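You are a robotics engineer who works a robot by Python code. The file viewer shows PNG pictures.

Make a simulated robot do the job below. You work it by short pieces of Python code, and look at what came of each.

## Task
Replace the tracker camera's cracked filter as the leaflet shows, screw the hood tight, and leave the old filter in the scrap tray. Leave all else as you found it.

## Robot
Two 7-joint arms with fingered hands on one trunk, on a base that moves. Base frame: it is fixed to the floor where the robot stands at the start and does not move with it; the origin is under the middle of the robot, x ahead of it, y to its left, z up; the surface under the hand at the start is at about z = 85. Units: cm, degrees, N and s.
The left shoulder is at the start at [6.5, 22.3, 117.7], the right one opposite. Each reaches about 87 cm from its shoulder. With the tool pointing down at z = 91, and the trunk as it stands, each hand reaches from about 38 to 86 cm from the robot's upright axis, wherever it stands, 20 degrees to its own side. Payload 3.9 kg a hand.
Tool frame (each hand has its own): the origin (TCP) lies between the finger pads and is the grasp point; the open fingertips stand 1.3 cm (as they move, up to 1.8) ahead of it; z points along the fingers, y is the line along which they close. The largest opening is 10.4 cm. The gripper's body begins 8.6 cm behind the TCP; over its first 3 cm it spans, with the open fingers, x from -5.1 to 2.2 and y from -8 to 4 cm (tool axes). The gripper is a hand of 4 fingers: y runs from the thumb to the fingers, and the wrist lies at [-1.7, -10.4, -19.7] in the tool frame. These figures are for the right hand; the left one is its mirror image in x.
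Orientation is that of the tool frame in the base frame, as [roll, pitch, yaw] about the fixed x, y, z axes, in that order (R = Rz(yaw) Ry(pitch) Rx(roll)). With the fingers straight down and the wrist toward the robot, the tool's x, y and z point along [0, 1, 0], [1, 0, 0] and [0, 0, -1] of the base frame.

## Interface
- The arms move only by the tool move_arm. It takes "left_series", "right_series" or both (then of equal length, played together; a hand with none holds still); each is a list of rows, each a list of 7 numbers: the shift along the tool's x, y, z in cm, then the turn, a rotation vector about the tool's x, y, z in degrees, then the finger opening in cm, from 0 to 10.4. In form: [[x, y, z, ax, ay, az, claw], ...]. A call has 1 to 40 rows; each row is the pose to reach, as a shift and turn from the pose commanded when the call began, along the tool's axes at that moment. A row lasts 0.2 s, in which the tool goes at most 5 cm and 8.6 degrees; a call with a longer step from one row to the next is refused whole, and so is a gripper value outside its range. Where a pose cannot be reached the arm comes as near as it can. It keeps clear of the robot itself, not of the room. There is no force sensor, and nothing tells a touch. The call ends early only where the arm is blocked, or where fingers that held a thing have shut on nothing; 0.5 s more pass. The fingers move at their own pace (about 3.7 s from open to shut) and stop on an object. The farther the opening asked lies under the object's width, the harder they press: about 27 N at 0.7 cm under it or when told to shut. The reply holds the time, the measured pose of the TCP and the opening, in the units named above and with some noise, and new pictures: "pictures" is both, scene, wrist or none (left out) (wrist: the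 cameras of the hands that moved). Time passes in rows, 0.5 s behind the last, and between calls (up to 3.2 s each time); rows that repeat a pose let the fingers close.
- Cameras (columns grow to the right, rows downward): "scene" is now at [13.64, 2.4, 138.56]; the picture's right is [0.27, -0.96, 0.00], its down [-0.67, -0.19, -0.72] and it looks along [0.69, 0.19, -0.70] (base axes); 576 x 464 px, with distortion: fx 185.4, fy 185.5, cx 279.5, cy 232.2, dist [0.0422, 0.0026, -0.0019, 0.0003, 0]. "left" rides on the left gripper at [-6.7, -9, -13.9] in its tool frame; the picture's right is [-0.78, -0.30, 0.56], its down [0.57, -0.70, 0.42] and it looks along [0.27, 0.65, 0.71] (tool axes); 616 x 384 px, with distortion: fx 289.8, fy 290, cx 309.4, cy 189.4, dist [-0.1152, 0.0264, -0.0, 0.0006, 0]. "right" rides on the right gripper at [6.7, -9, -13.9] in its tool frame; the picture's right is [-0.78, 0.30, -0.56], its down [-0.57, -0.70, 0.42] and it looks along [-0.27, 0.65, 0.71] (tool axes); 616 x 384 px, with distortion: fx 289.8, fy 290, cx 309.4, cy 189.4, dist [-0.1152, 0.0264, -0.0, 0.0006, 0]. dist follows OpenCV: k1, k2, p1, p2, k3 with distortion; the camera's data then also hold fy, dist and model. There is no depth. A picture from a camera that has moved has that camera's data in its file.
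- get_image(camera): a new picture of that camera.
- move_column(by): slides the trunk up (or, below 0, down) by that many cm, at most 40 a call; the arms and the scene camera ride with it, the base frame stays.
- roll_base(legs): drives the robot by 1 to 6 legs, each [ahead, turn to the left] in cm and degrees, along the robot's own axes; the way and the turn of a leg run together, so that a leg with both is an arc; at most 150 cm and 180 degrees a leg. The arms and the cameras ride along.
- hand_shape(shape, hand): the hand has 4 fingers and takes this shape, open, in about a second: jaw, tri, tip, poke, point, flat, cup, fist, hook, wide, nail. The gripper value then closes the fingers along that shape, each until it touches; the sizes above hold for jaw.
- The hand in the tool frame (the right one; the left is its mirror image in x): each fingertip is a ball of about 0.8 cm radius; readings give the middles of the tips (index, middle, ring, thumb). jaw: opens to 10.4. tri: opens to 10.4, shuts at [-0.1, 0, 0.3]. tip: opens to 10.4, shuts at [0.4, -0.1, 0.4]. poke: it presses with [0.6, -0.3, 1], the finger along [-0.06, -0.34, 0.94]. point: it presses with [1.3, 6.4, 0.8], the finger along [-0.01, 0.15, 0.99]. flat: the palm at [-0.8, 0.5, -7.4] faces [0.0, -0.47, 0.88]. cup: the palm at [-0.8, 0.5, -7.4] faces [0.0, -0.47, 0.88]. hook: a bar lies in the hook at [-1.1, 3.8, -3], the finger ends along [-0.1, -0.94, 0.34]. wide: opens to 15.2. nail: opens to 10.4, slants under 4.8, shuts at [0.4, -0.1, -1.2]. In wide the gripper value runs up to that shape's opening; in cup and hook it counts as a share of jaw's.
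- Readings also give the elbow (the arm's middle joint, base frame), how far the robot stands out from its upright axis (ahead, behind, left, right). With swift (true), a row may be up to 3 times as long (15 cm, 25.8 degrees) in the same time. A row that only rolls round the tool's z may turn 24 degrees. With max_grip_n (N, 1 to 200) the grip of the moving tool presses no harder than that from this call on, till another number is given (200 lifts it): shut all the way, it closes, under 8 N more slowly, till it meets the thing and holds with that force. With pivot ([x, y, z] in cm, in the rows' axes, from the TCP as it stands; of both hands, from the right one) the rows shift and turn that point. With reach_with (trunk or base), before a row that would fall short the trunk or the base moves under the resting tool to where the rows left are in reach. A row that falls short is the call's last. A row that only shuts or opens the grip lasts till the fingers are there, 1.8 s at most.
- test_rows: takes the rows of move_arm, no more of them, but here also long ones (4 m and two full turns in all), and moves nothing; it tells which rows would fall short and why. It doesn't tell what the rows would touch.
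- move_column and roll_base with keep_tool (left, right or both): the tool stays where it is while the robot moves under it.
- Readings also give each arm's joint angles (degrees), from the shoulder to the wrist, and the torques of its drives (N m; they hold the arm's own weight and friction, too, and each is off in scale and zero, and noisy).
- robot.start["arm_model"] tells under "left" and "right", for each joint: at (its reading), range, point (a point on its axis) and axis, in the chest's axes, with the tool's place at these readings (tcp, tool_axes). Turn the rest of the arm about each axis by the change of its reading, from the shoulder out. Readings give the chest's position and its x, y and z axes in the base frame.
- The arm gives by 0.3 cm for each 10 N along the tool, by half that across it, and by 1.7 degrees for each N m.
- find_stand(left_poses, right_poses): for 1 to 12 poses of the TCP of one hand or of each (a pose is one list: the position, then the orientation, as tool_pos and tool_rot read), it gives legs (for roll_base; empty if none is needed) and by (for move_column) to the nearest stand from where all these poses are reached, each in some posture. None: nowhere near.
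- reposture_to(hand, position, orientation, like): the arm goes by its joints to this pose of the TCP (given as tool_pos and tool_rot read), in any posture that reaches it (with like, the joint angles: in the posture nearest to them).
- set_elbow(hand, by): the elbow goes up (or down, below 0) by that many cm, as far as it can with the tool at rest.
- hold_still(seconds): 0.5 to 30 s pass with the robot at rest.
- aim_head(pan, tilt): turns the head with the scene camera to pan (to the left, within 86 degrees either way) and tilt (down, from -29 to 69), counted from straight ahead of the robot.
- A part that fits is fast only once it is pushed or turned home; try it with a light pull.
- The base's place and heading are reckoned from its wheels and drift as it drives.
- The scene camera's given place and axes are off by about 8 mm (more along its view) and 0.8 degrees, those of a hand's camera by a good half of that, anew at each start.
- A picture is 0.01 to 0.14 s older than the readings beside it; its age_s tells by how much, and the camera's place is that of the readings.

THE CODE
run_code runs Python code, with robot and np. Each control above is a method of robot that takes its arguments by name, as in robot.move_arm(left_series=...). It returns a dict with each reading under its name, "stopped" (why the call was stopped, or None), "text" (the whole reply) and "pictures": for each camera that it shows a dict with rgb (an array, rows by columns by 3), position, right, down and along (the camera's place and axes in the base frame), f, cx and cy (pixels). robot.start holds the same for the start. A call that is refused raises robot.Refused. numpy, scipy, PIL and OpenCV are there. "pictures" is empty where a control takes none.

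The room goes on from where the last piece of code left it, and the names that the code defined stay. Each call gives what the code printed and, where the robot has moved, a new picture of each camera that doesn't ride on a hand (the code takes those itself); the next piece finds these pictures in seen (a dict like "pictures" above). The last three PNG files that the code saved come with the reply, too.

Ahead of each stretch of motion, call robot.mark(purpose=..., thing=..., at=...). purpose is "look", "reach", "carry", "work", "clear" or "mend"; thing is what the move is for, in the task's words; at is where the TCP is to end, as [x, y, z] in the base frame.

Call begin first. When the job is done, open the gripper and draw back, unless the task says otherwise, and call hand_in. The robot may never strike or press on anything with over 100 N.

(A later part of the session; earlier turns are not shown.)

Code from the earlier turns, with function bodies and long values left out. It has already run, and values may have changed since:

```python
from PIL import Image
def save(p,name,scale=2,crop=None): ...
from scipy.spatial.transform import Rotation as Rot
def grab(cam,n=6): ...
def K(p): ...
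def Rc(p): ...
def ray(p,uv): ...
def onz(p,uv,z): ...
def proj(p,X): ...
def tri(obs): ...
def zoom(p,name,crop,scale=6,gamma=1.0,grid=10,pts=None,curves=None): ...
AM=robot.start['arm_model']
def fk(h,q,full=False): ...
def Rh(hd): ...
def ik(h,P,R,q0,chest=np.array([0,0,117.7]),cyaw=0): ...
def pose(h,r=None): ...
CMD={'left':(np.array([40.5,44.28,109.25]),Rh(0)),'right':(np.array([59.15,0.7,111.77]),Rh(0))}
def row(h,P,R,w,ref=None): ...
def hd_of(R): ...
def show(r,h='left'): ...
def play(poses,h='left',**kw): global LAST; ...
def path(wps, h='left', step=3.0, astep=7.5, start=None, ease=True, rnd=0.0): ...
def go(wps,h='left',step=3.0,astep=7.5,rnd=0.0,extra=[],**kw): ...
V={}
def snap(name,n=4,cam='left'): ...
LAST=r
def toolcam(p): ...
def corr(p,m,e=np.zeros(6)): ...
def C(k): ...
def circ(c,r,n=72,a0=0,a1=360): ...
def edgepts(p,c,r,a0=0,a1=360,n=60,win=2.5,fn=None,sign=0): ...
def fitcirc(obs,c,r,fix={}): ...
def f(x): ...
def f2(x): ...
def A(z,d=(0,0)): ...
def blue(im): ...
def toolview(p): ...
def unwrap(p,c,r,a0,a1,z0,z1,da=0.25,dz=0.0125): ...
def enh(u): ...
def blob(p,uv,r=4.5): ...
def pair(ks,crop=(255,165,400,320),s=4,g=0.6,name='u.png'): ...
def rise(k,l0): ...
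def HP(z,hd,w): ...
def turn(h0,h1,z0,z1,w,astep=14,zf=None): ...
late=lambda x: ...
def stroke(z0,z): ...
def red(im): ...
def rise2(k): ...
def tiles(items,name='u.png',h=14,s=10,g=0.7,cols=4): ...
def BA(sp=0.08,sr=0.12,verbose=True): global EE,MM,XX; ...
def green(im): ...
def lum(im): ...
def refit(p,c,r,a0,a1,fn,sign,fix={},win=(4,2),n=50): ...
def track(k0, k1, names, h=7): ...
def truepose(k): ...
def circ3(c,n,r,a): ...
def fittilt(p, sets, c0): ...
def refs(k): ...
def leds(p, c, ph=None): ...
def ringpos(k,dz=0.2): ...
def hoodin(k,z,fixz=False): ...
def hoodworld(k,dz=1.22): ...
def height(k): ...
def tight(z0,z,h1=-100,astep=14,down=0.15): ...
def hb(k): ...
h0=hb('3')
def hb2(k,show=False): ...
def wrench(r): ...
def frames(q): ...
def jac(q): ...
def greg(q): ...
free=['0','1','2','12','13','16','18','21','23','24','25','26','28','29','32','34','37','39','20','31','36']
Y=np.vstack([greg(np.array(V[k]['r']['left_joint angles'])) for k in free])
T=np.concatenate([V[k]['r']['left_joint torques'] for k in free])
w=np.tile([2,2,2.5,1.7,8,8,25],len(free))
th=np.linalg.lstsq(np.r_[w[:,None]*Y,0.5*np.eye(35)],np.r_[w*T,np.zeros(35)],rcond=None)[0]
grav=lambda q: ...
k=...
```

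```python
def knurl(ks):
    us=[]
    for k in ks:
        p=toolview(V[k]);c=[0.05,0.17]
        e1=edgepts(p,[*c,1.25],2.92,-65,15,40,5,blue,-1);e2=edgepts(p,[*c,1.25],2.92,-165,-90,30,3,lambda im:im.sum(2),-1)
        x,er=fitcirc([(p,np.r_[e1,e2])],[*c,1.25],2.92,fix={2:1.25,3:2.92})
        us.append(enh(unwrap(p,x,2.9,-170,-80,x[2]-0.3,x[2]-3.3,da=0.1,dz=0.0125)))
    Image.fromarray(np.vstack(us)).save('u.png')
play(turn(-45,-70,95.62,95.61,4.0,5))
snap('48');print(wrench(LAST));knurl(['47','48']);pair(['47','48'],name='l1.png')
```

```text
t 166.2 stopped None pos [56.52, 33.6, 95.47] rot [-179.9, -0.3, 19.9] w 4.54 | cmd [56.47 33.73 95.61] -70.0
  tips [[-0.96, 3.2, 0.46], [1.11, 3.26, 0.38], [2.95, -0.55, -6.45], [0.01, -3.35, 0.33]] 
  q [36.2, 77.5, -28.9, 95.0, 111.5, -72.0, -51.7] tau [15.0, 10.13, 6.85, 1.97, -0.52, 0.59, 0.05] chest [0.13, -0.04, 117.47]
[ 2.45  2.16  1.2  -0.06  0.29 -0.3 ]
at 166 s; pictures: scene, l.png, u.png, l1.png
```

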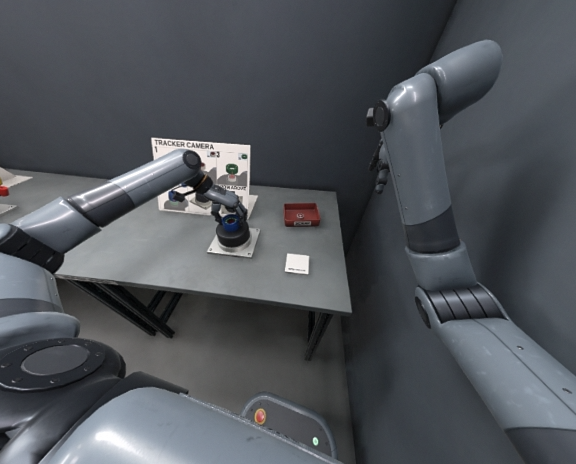

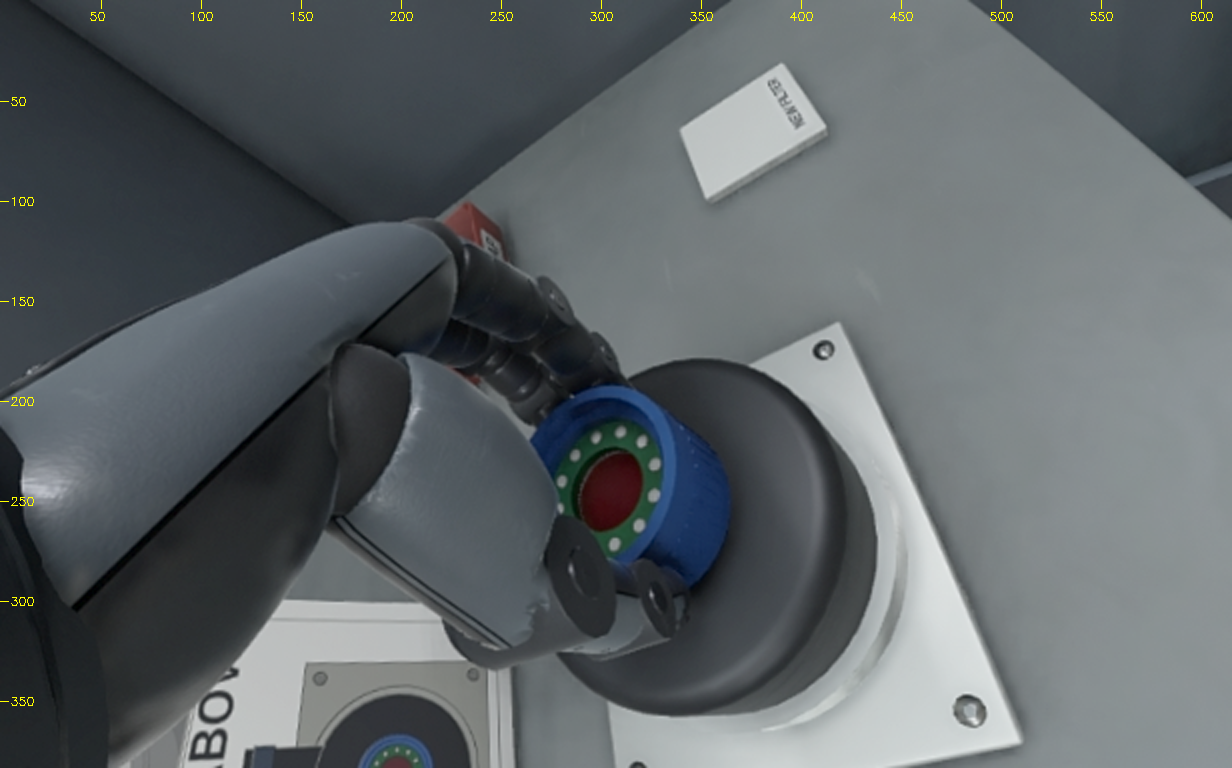

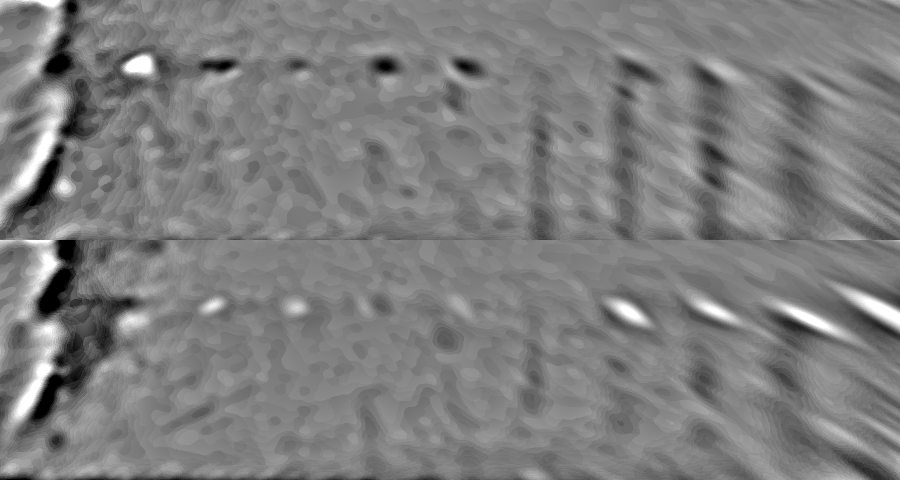

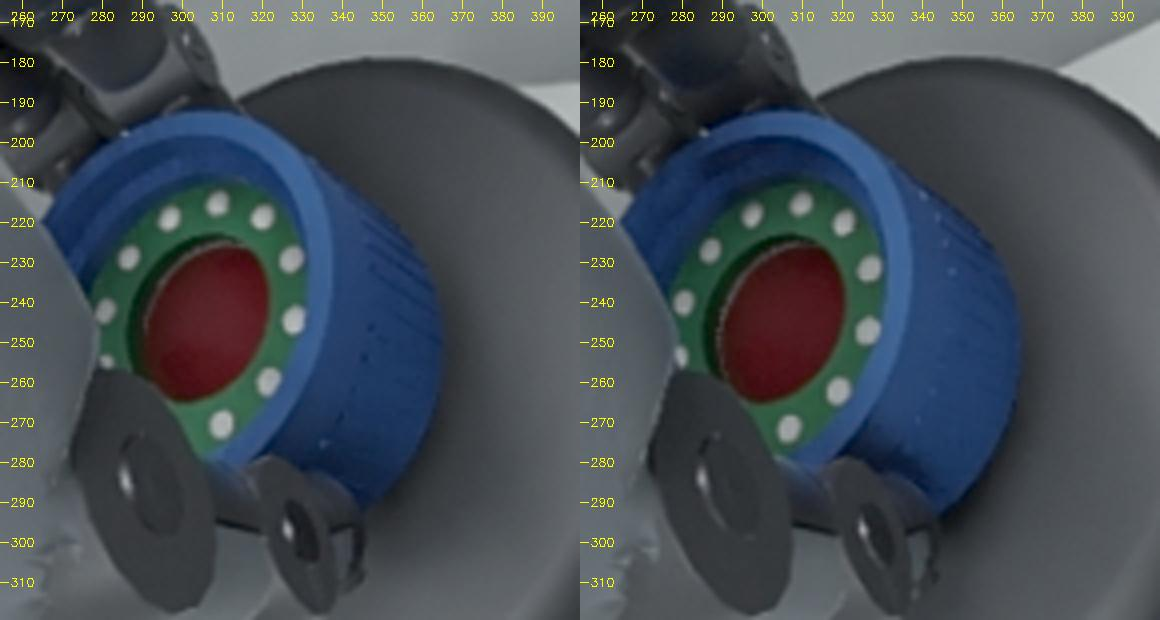

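```python
play(turn(-70,-90.4,95.61,95.6,4.0,5))
snap('49');print(wrench(LAST));knurl(['47','48','49']);pair(['48','49'],name='l1.png');height('49');hb2('49')
```

```text
t 167.8 stopped None pos [56.46, 33.84, 95.41] rot [179.7, -0.1, -0.7] w 4.54 | cmd [56.46 33.78 95.6 ] -90.4
  tips [[-0.96, 3.2, 0.46], [1.11, 3.26, 0.38], [2.95, -0.55, -6.45], [0.1, -3.44, 0.41]] 
  q [43.1, 69.7, -30.2, 84.1, 113.3, -88.4, -71.0] tau [15.31, 9.66, 5.34, 3.25, -0.42, 0.16, 0.14] chest [-0.01, -0.1, 117.67]
[ 1.32  1.64 -0.53  0.08  0.24 -0.2 ]
49 body [-0.05  0.21 -3.    5.95] 0.011 rim/bottom [np.float64(1.308), 0.012, np.float64(-1.892), 0.005]
   leds 8 [0.14 0.28 0.2  1.75] 0.009 [np.float64(1.1), 0.009, np.float64(-2.243), 0.011]
49 body [-0.04  0.22] top-body [0.08 0.04] bot-body [0.08 0.05] tilt [ 0.36 -0.48] 0.011 0.008
at 168 s; pictures: scene, l.png, u.png, l1.png
```

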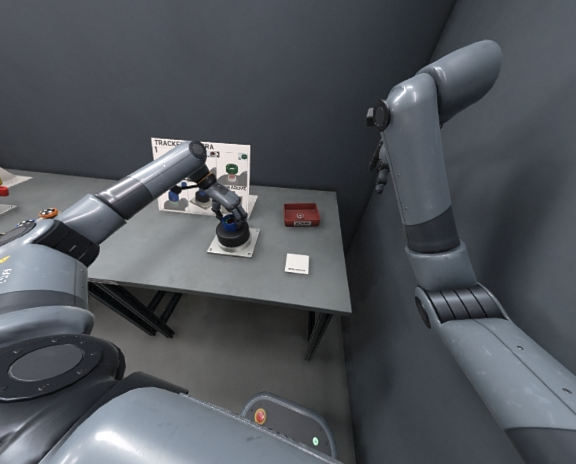

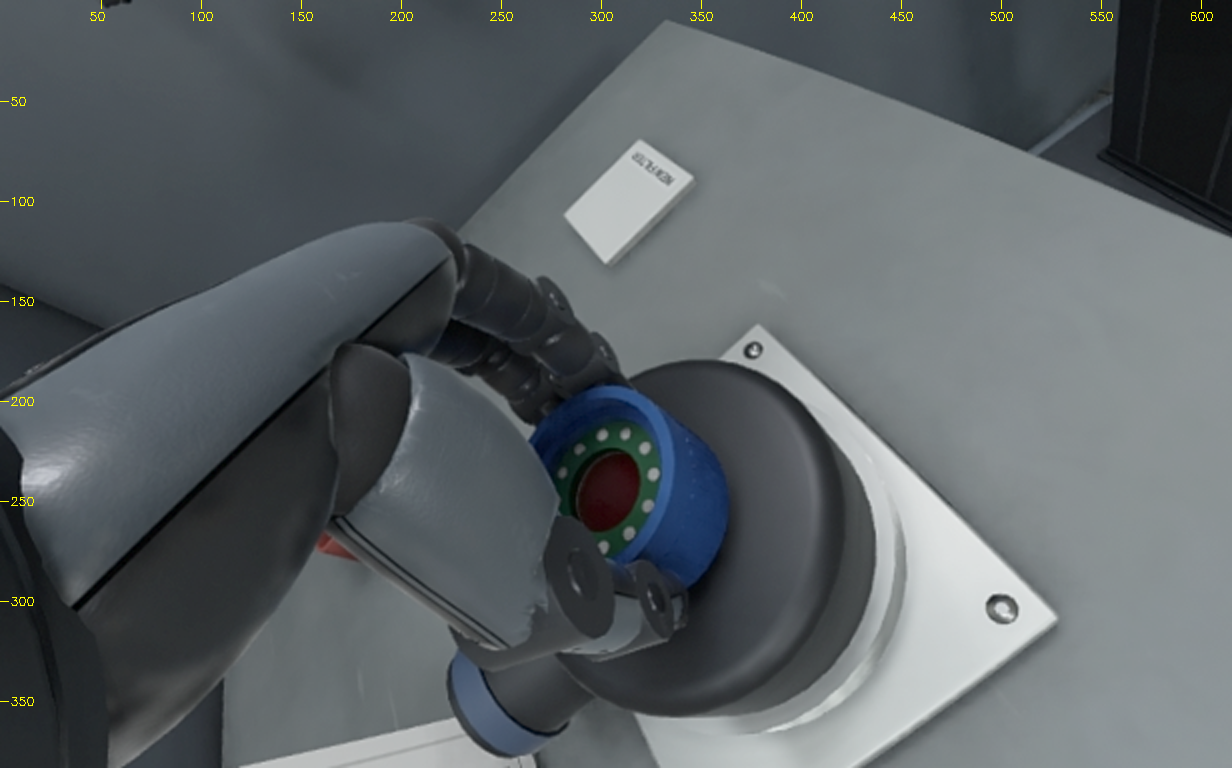

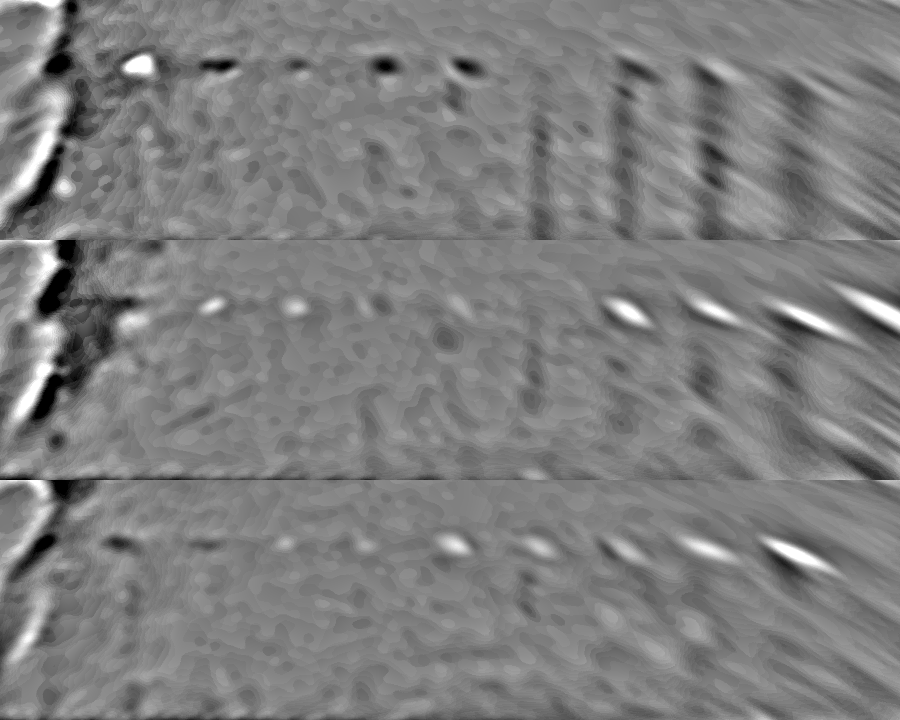

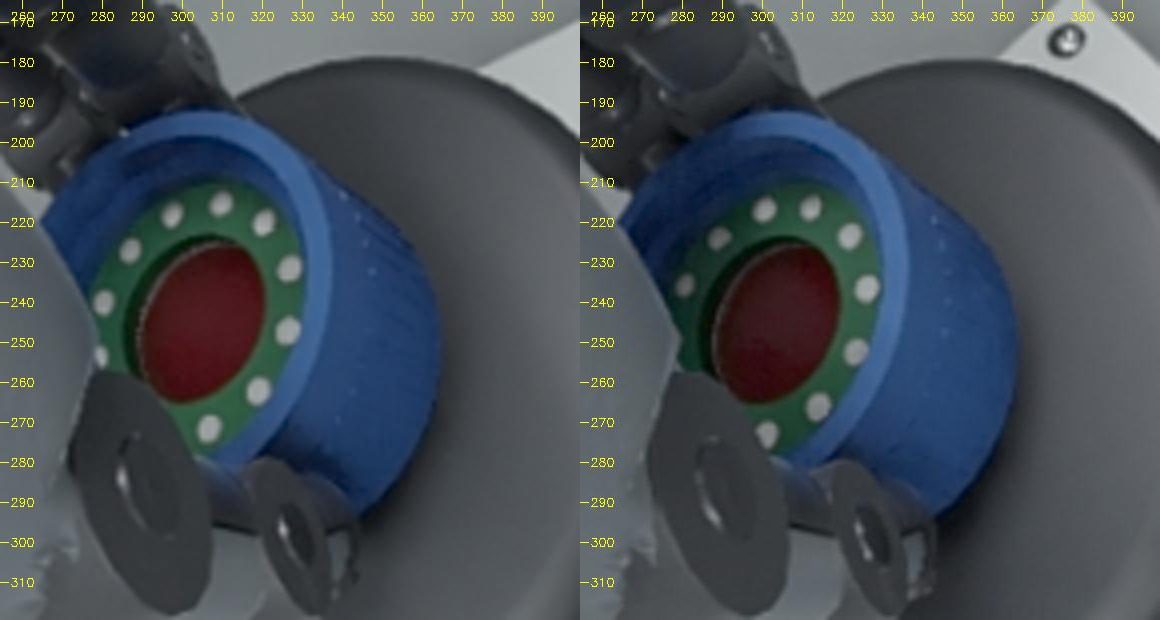

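```python
ps=turn(-90.4,-111,95.6,95.59,4.0,5)
t=robot.test_rows(left_series=[row('left',*p) for p in ps])['text'];print(t)
if t.startswith('every'):
    play(ps);snap('50');print(wrench(LAST));knurl(['48','49','50']);pair(['49','50'],name='l1.png');height('50');hb2('50')
```

```text
every row is in reach
left fingertips at the last pose, as now bent (base frame): [[54.4, 31.3, 95.1], [56.4, 30.5, 95.1], [59.5, 33.3, 101.9], [57.8, 37.0, 95.2]]
t 169.2 stopped None pos [56.49, 33.89, 95.4] rot [179.5, 0.1, -21.0] w 4.54 | cmd [56.47 33.83 95.59] -111.0
  tips [[-0.96, 3.2, 0.46], [1.11, 3.26, 0.38], [2.95, -0.55, -6.45], [-0.01, -3.44, 0.26]] 
  q [51.1, 63.4, -34.7, 74.1, 112.7, -102.3, -88.7] tau [16.95, 9.37, 4.89, 3.76, -0.49, -0.01, 0.2] chest [-0.06, 0.02, 117.73]
[ 1.44  1.78  0.23  0.15  0.21 -0.16]
50 body [-0.05  0.2  -3.    5.95] 0.014 rim/bottom [np.float64(1.317), 0.016, np.float64(-1.905), 0.007]
   leds 8 [0.15 0.28 0.2  1.75] 0.012 [np.float64(1.101), 0.014, np.float64(-2.291), 0.008]
50 body [-0.04  0.2 ] top-body [0.09 0.03] bot-body [0.09 0.04] tilt [ 0.53 -0.47] 0.016 0.008
at 169 s; pictures: scene, l.png, u.png, l1.png
```

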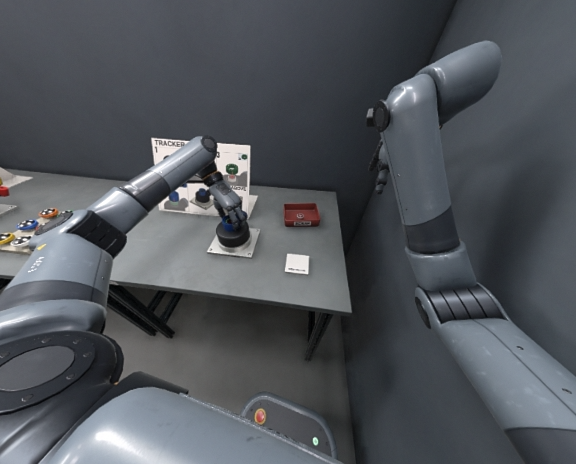

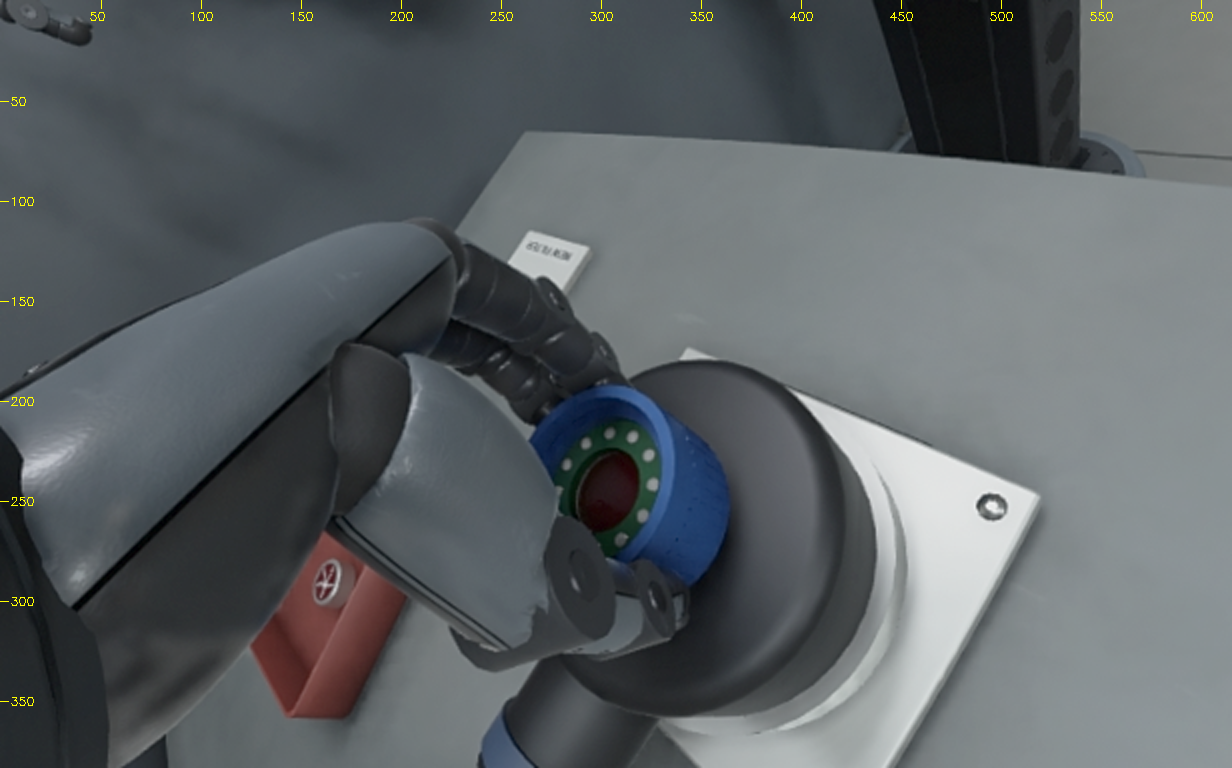

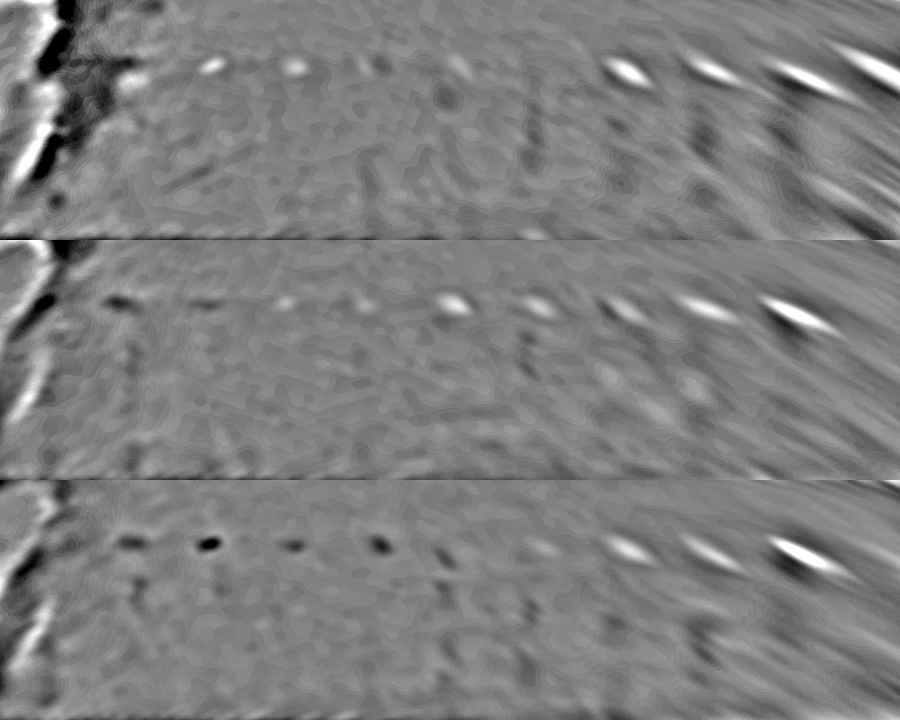

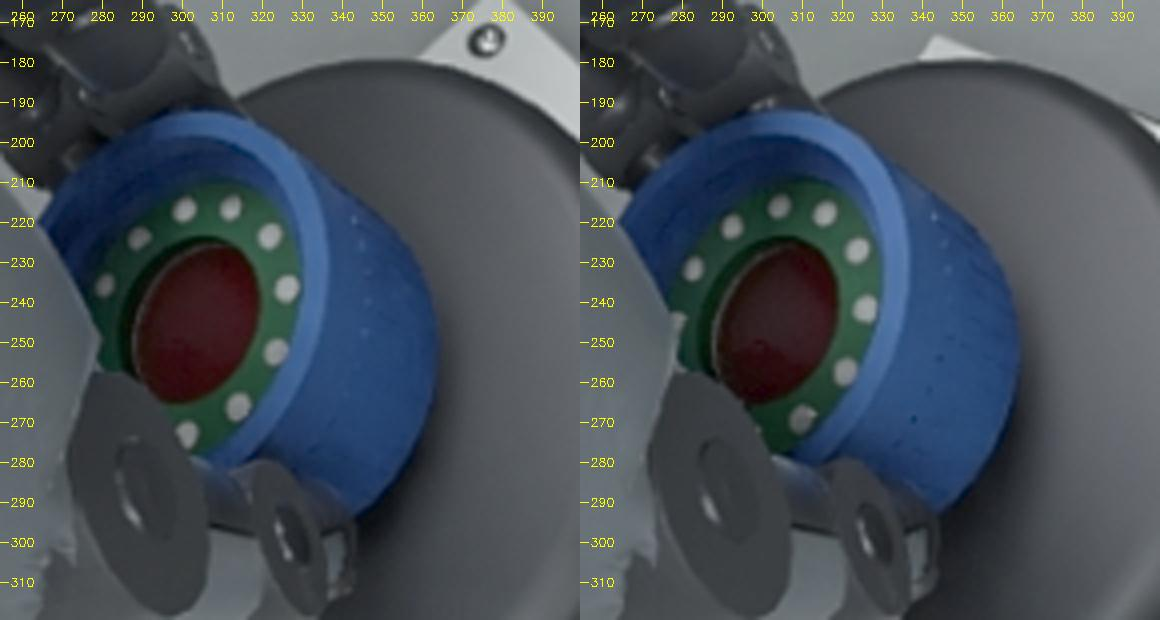

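```python
track('3','49',['sNL','cNL','cNR','cardNR','cardNL','cardFR']);track('2','49',['sNR','cardFL'])
track('49','48',['sNL','cNL','cNR','cardNR','cardNL','cardFR','sNR','cardFL'])
track('48','47',['cNR','cardNR','cardNL','cardFR','sNR','cardFL']);track('0','47',['cFL'],h=5)
track('49','50',['sNL','cNL','cardNR','cardNL']);track('49','46',['sNL','cNL','cNR','cardNR','cardNL','cardFR']);track('3','6',['sNL','cNL','cNR','cardNR','cardNL','crack'])
BA(verbose=False)
def parts(ks):
    L=[];Hd=[];G=[]
    for k in ks:
        p=C(k);P,R=truepose(k);hd=hd_of(R)
        l=leds(p,[56.53,33.76,95.85]);L.append((p,l))
        c=[56.53,33.76,96.8]
        e=np.r_[edgepts(p,c,2.92,hd-65,hd+15,40,4,blue,-1),edgepts(p,c,2.92,hd-165,hd-90,30,2.5,lambda im:im.sum(2),-1)];Hd.append((p,e))
        g=edgepts(p,[56.53,33.76,95.4],1.27,hd-30,hd+90,40,3,red,-1);G.append((p,g))
        print(k,'led',fitcirc([(p,l)],c,1.75,fix={2:95.85,3:1.75})[0][:2],'hood',fitcirc([(p,e)],c,2.92,fix={2:96.8,3:2.92})[0][:2],'glass',fitcirc([(p,g)],c,1.27,fix={2:95.4,3:1.27})[0][:2])
    print('LED',fitcirc(L,[56.53,33.76,95.85],1.75,fix={3:1.75}),'hood',fitcirc(Hd,c,2.92,fix={3:2.92}),'glass',fitcirc(G,[56.53,33.76,95.4],1.27,fix={3:1.27}))
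parts(['3','4']);parts(['6']);parts(['46']);parts(['47','48','49','50']);parts(['40'])
```

```text
49 sNL [500.77 303.84] [0.75 1.  ] 0.956
  49 cNL [528.88 308.83] [0.75 1.5 ] 0.992
  49 cNR [378.71 161.02] [0.5 0. ] 0.996
  49 cardNR [319.5   68.79] [ 0.5  -0.25] 0.995
  49 cardNL [346.82  88.75] [ 0.5  -0.25] 0.99
  49 cardFR [281.28 106.33] [ 0.5  -0.25] 0.948
  49 sNR [376.02 174.6 ] [0.5  0.25] 0.94
  49 cardFL [303.24 131.71] [0.5 0. ] 0.98
  48 sNL [484.96 355.02] [1.5  1.25] 0.917
  48 cNR [419.4  160.13] [0.75 0.75] 0.994
  48 cardNR [391.03  30.43] [0.25 0.5 ] 0.996
  48 cardNL [413.11  63.97] [0.5  0.75] 0.991
  48 cardFR [339.44  63.46] [0.25 0.75] 0.998
  48 sNR [411.5  174.42] [0.75 0.75] 0.975
  48 cardFL [353.37  99.85] [0.25 0.75] 0.996
  47 cNR [471.47 181.57] [-1.75 -2.5 ] 0.994
  47 cardNL [517.61  59.67] [-1.75 -1.75] 0.991
  47 cardFR [434.36  27.56] [-1.25 -1.25] 0.995
  47 sNR [455.7 193.9] [-1.75 -2.75] 0.958
  47 cardFL [431.97  79.06] [-1.5  -1.75] 0.991
  47 cFL [277.69 358.4 ] [-1.   -1.25] 0.978
  50 sNL [495.56 252.74] [0.5  0.75] 0.962
  50 cNL [520.02 247.36] [0.25 0.5 ] 0.988
  50 cardNR [264.22 114.56] [0.5 0. ] 0.996
  50 cardNL [294.9 123.5] [0.75 0.  ] 0.996
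  46 sNL [500.51 277.67] [-1.75 -0.25] 0.966
  46 cNL [527.28 277.21] [-2.  -0.5] 0.992
  46 cNR [361.47 164.92] [-0.75  0.  ] 0.996
  46 cardNR [291.64  89.25] [-0.5  0. ] 0.994
  46 cardNL [320.75 103.79] [-0.5  0. ] 0.995
  46 cardFR [258.72 128.43] [-0.25 -0.25] 0.936
  6 sNL [499.55 278.45] [ 1.25 -0.25] 0.965
  6 cNL [526.33 278.34] [1.25 0.  ] 0.998
  6 cNR [361.89 164.57] [ 0.75 -0.5 ] 0.997
  6 cardNR [292.51  87.75] [ 0.25 -0.75] 0.997
  6 cardNL [321.6  102.69] [ 0.5  -0.75] 0.996
  6 crack [306.24 249.51] [ 1.   -0.25] 0.991
cost 172.07479187158188 dof 323 m [-0.01  0.1   0.58 -0.3   0.22  0.27] sd [0.05 0.05 0.07 0.1  0.07 0.09]
3 led [56.55 33.76] hood [56.57 33.71] glass [56.49 33.72]
4 led [56.49 33.76] hood [56.51 33.84] glass [56.62 33.91]
LED (array([56.52, 33.77, 95.85,  1.75]), 0.022) hood (array([56.53, 33.78, 96.87,  2.92]), 0.023) glass (array([56.6 , 33.83, 95.51,  1.27]), 0.036)
6 led [56.54 33.77] hood [56.57 33.67] glass [56.57 33.74]
LED (array([56.62, 33.51, 95.51,  1.75]), 0.008) hood (array([56.57, 33.62, 96.74,  2.92]), 0.006) glass (array([ 54.57,  37.72, 100.29,   1.27]), 0.021)
46 led [56.56 33.71] hood [56.59 33.69] glass [56.55 33.71]
LED (array([56.62, 33.53, 95.64,  1.75]), 0.01) hood (array([56.6 , 33.59, 96.68,  2.92]), 0.005) glass (array([ 51.14,  44.76, 108.97,   1.27]), 0.0)
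47 led [56.54 33.69] hood [56.59 33.76] glass [56.51 33.68]
48 led [56.56 33.7 ] hood [56.59 33.74] glass [56.55 33.71]
49 led [56.56 33.7 ] hood [56.57 33.73] glass [56.55 33.71]
50 led [56.56 33.73] hood [56.57 33.77] glass [56.49 33.71]
LED (array([56.59, 33.66, 95.79,  1.75]), 0.015) hood (array([56.59, 33.74, 96.79,  2.92]), 0.019) glass (array([56.55, 33.68, 95.37,  1.27]), 0.02)
40 led [56.54 33.57] hood [56.63 33.82] glass [56.53 33.99]
LED (array([56.57, 34.54, 94.73,  1.75]), 0.006) hood (array([56.43, 32.91, 98.11,  2.92]), 0.035) glass (array([56.59, 33.39, 96.07,  1.27]), 0.009)
at 169 s; pictures: none, as the robot has not moved
```

```python
play([HP(95.59,-111,6.8)]+turn(-111,30,95.59,95.62,6.8,20)+[HP(95.62,30,4.0)]*2)
snap('51');print(wrench(LAST))
play(turn(30,-15,95.62,95.6,4.0,7))
snap('52');print(wrench(LAST));knurl(['51','52']);pair(['51','52'],name='l1.png')
```

```text
t 174.6 stopped None pos [56.77, 33.79, 95.51] rot [-180.0, -0.2, 120.0] w 4.52 | cmd [56.67 33.66 95.62] 30.0
  tips [[-1.03, 3.16, 0.41], [1.04, 3.14, 0.34], [3.02, -0.47, -6.44], [-0.01, -3.44, 0.26]] 
  q [32.2, 81.4, -39.8, 122.6, 44.0, -78.3, 82.3] tau [12.79, 8.41, 6.34, 3.09, -1.32, 0.22, 0.17] chest [-0.03, 0.06, 117.7]
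[ 0.35  1.02  1.15  0.03  0.1  -0.01]
t 176.8 stopped None pos [56.64, 33.65, 95.64] rot [179.8, -0.1, 75.0] w 4.54 | cmd [56.56 33.64 95.6 ] -15.0
  tips [[-1.03, 3.16, 0.41], [1.09, 3.25, 0.37], [2.99, -0.34, -6.47], [0.12, -3.48, 0.3]] 
  q [26.5, 92.2, -34.5, 119.3, 71.3, -46.2, 29.1] tau [12.12, 9.28, 6.47, 1.96, -0.9, 0.58, 0.23] chest [-0.01, 0.07, 117.7]
[-0.04  0.69  1.24  0.1   0.15  0.07]
at 177 s; pictures: scene, l.png, u.png, l1.png
```

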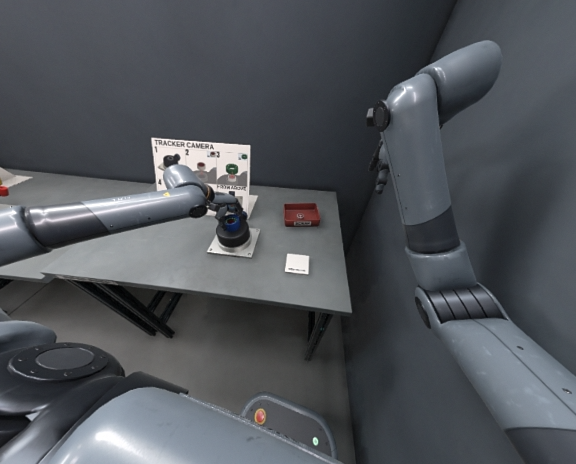

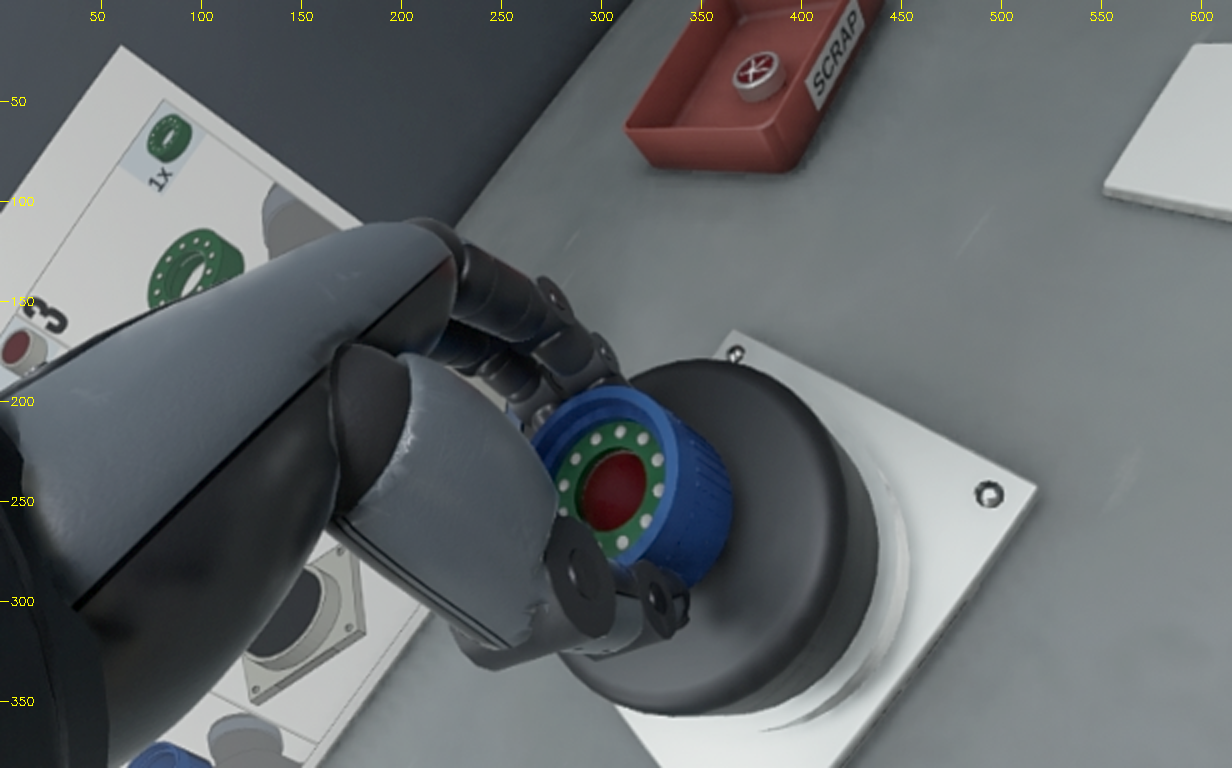

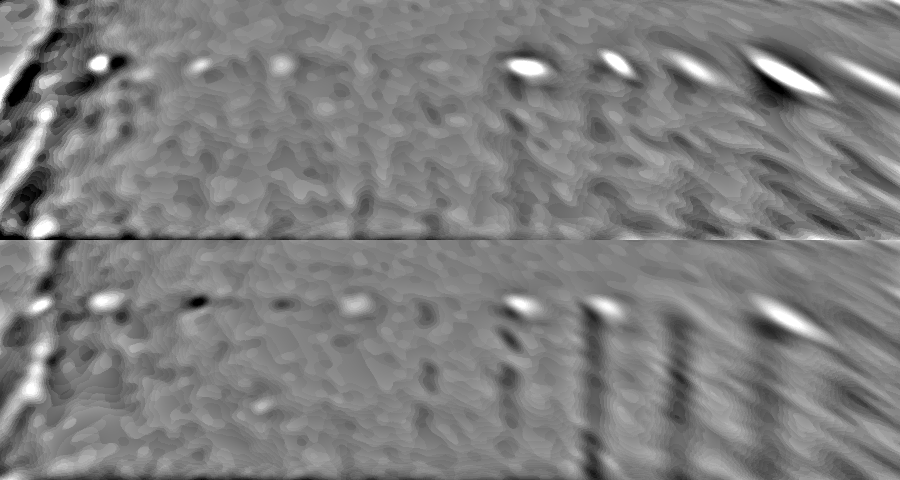

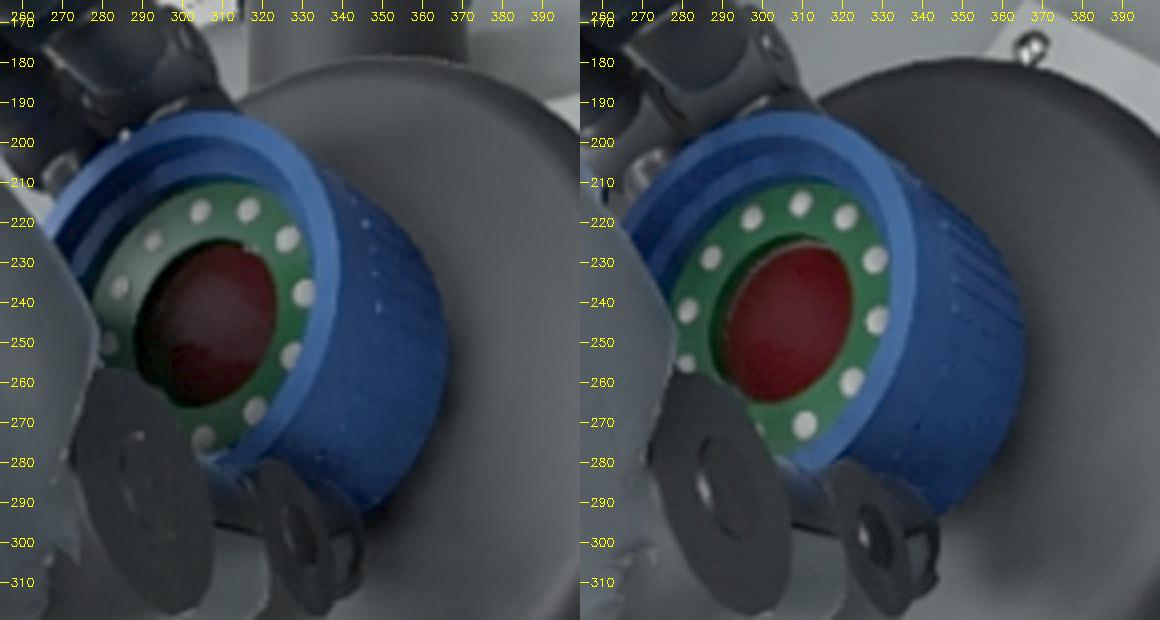

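```python
play(turn(-15,-60,95.6,95.58,4.0,7))
snap('53');print(wrench(LAST));knurl(['51','52','53']);pair(['52','53'],name='l1.png')
```

```text
t 178.8 stopped None pos [56.54, 33.74, 95.46] rot [179.8, -0.1, 29.9] w 4.53 | cmd [56.48 33.71 95.58] -60.0
  tips [[-0.98, 3.14, 0.49], [1.09, 3.25, 0.37], [2.99, -0.34, -6.47], [-0.14, -3.47, 0.3]] 
  q [34.1, 82.0, -30.3, 100.0, 109.9, -63.5, -41.5] tau [12.69, 10.15, 6.27, 2.89, -0.22, 0.19, 0.06] chest [0.1, -0.04, 117.76]
[-1.46  1.45  0.28 -0.1   0.02 -0.25]
at 179 s; pictures: scene, l.png, u.png, l1.png
```

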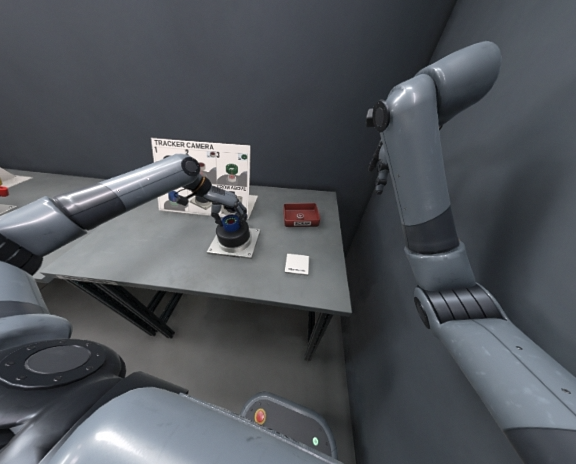

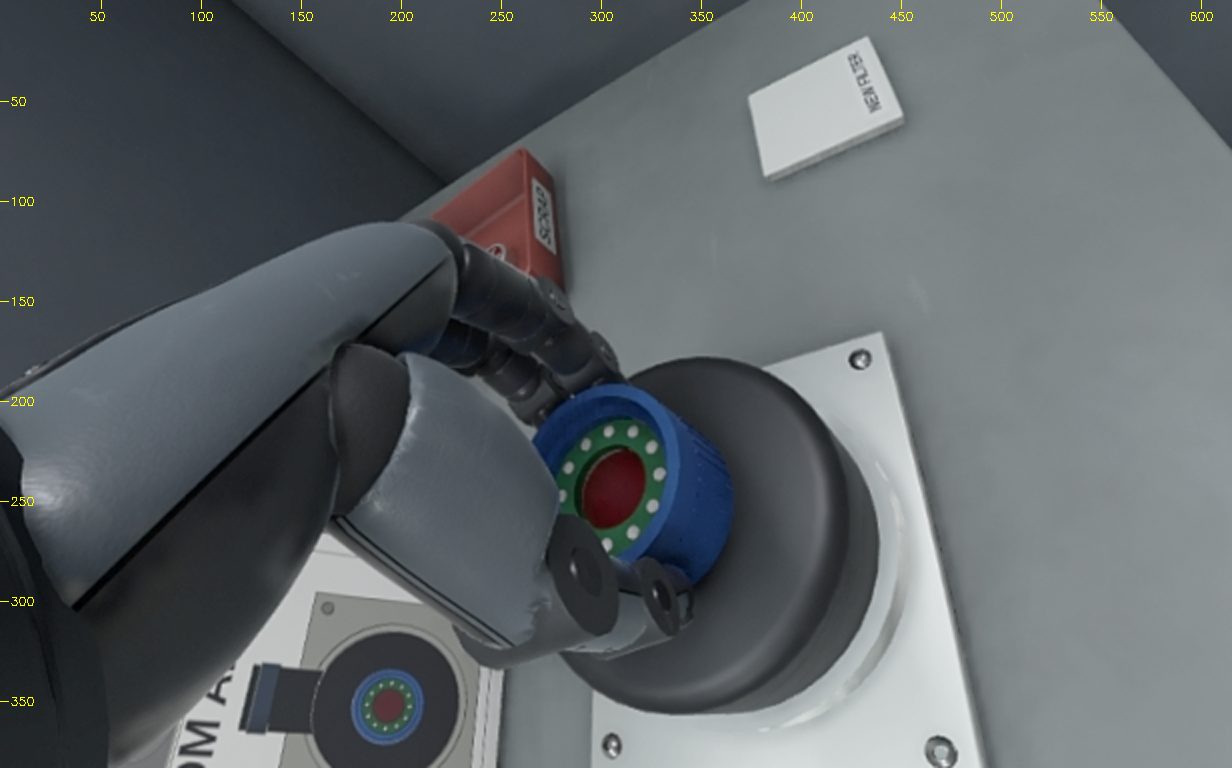

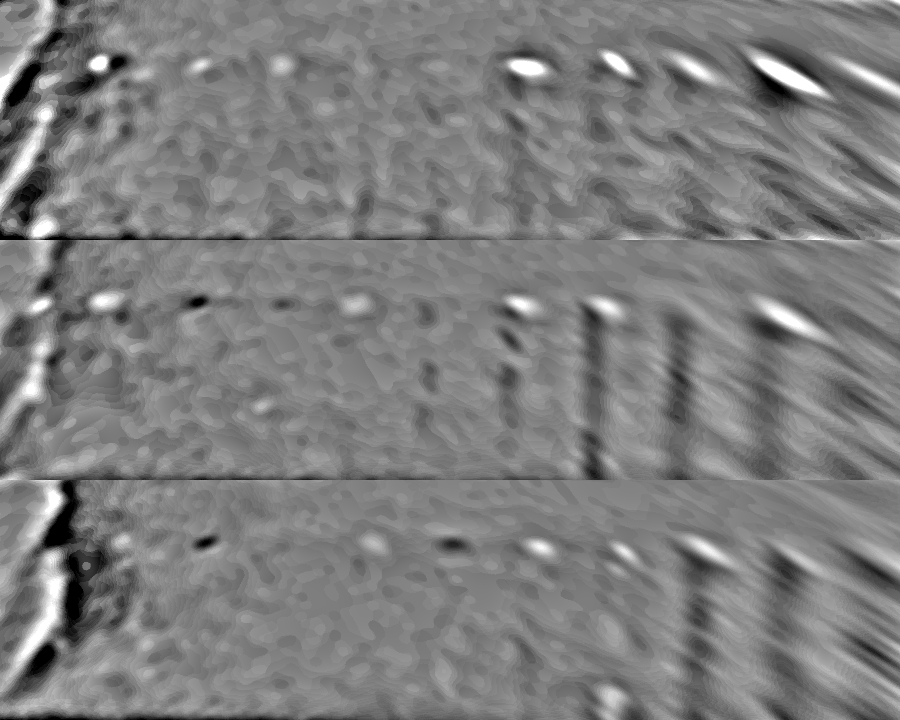

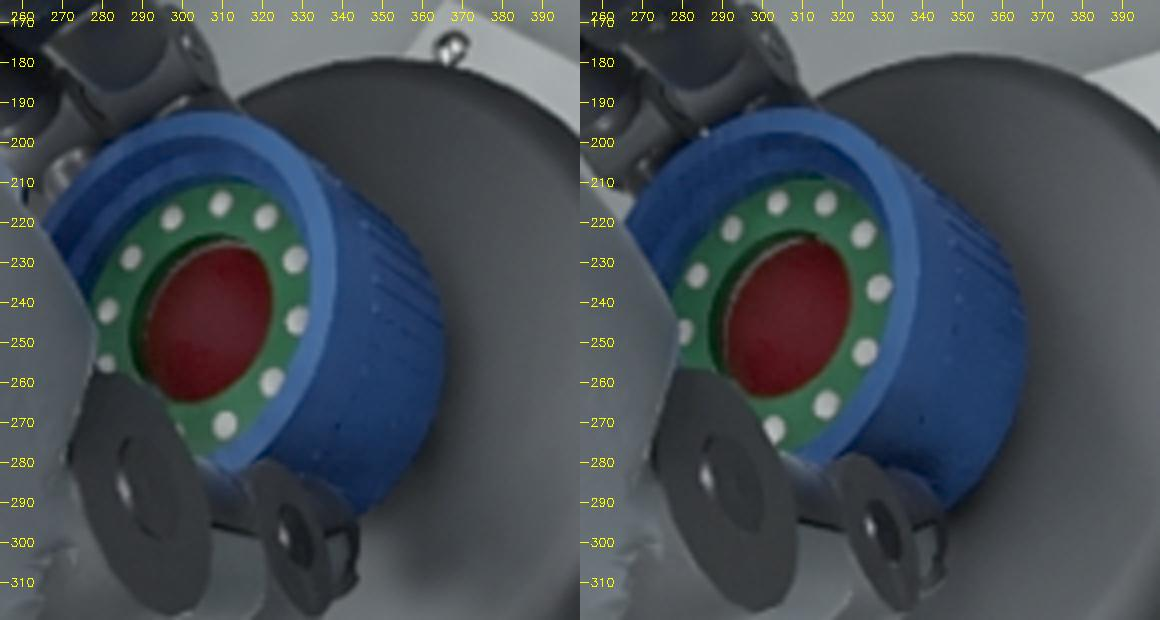

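```python
play(turn(-60,-80.5,95.58,95.57,4.0,5))
snap('54');print(wrench(LAST));knurl(['52','53','54']);pair(['53','54'],name='l1.png')
```

```text
t 180.3 stopped None pos [56.55, 33.79, 95.48] rot [179.8, -0.2, 10.0] w 4.56 | cmd [56.46 33.76 95.57] -80.5
  tips [[-0.98, 3.14, 0.49], [1.09, 3.25, 0.37], [2.99, -0.34, -6.47], [-0.06, -3.35, 0.35]] 
  q [40.0, 74.2, -30.3, 89.5, 113.6, -79.5, -61.9] tau [14.88, 10.07, 5.83, 4.29, -0.13, -0.17, -0.05] chest [0.11, -0.02, 117.76]
[-1.13  0.89  1.02  0.16  0.1  -0.44]
at 180 s; pictures: scene, l.png, u.png, l1.png
```

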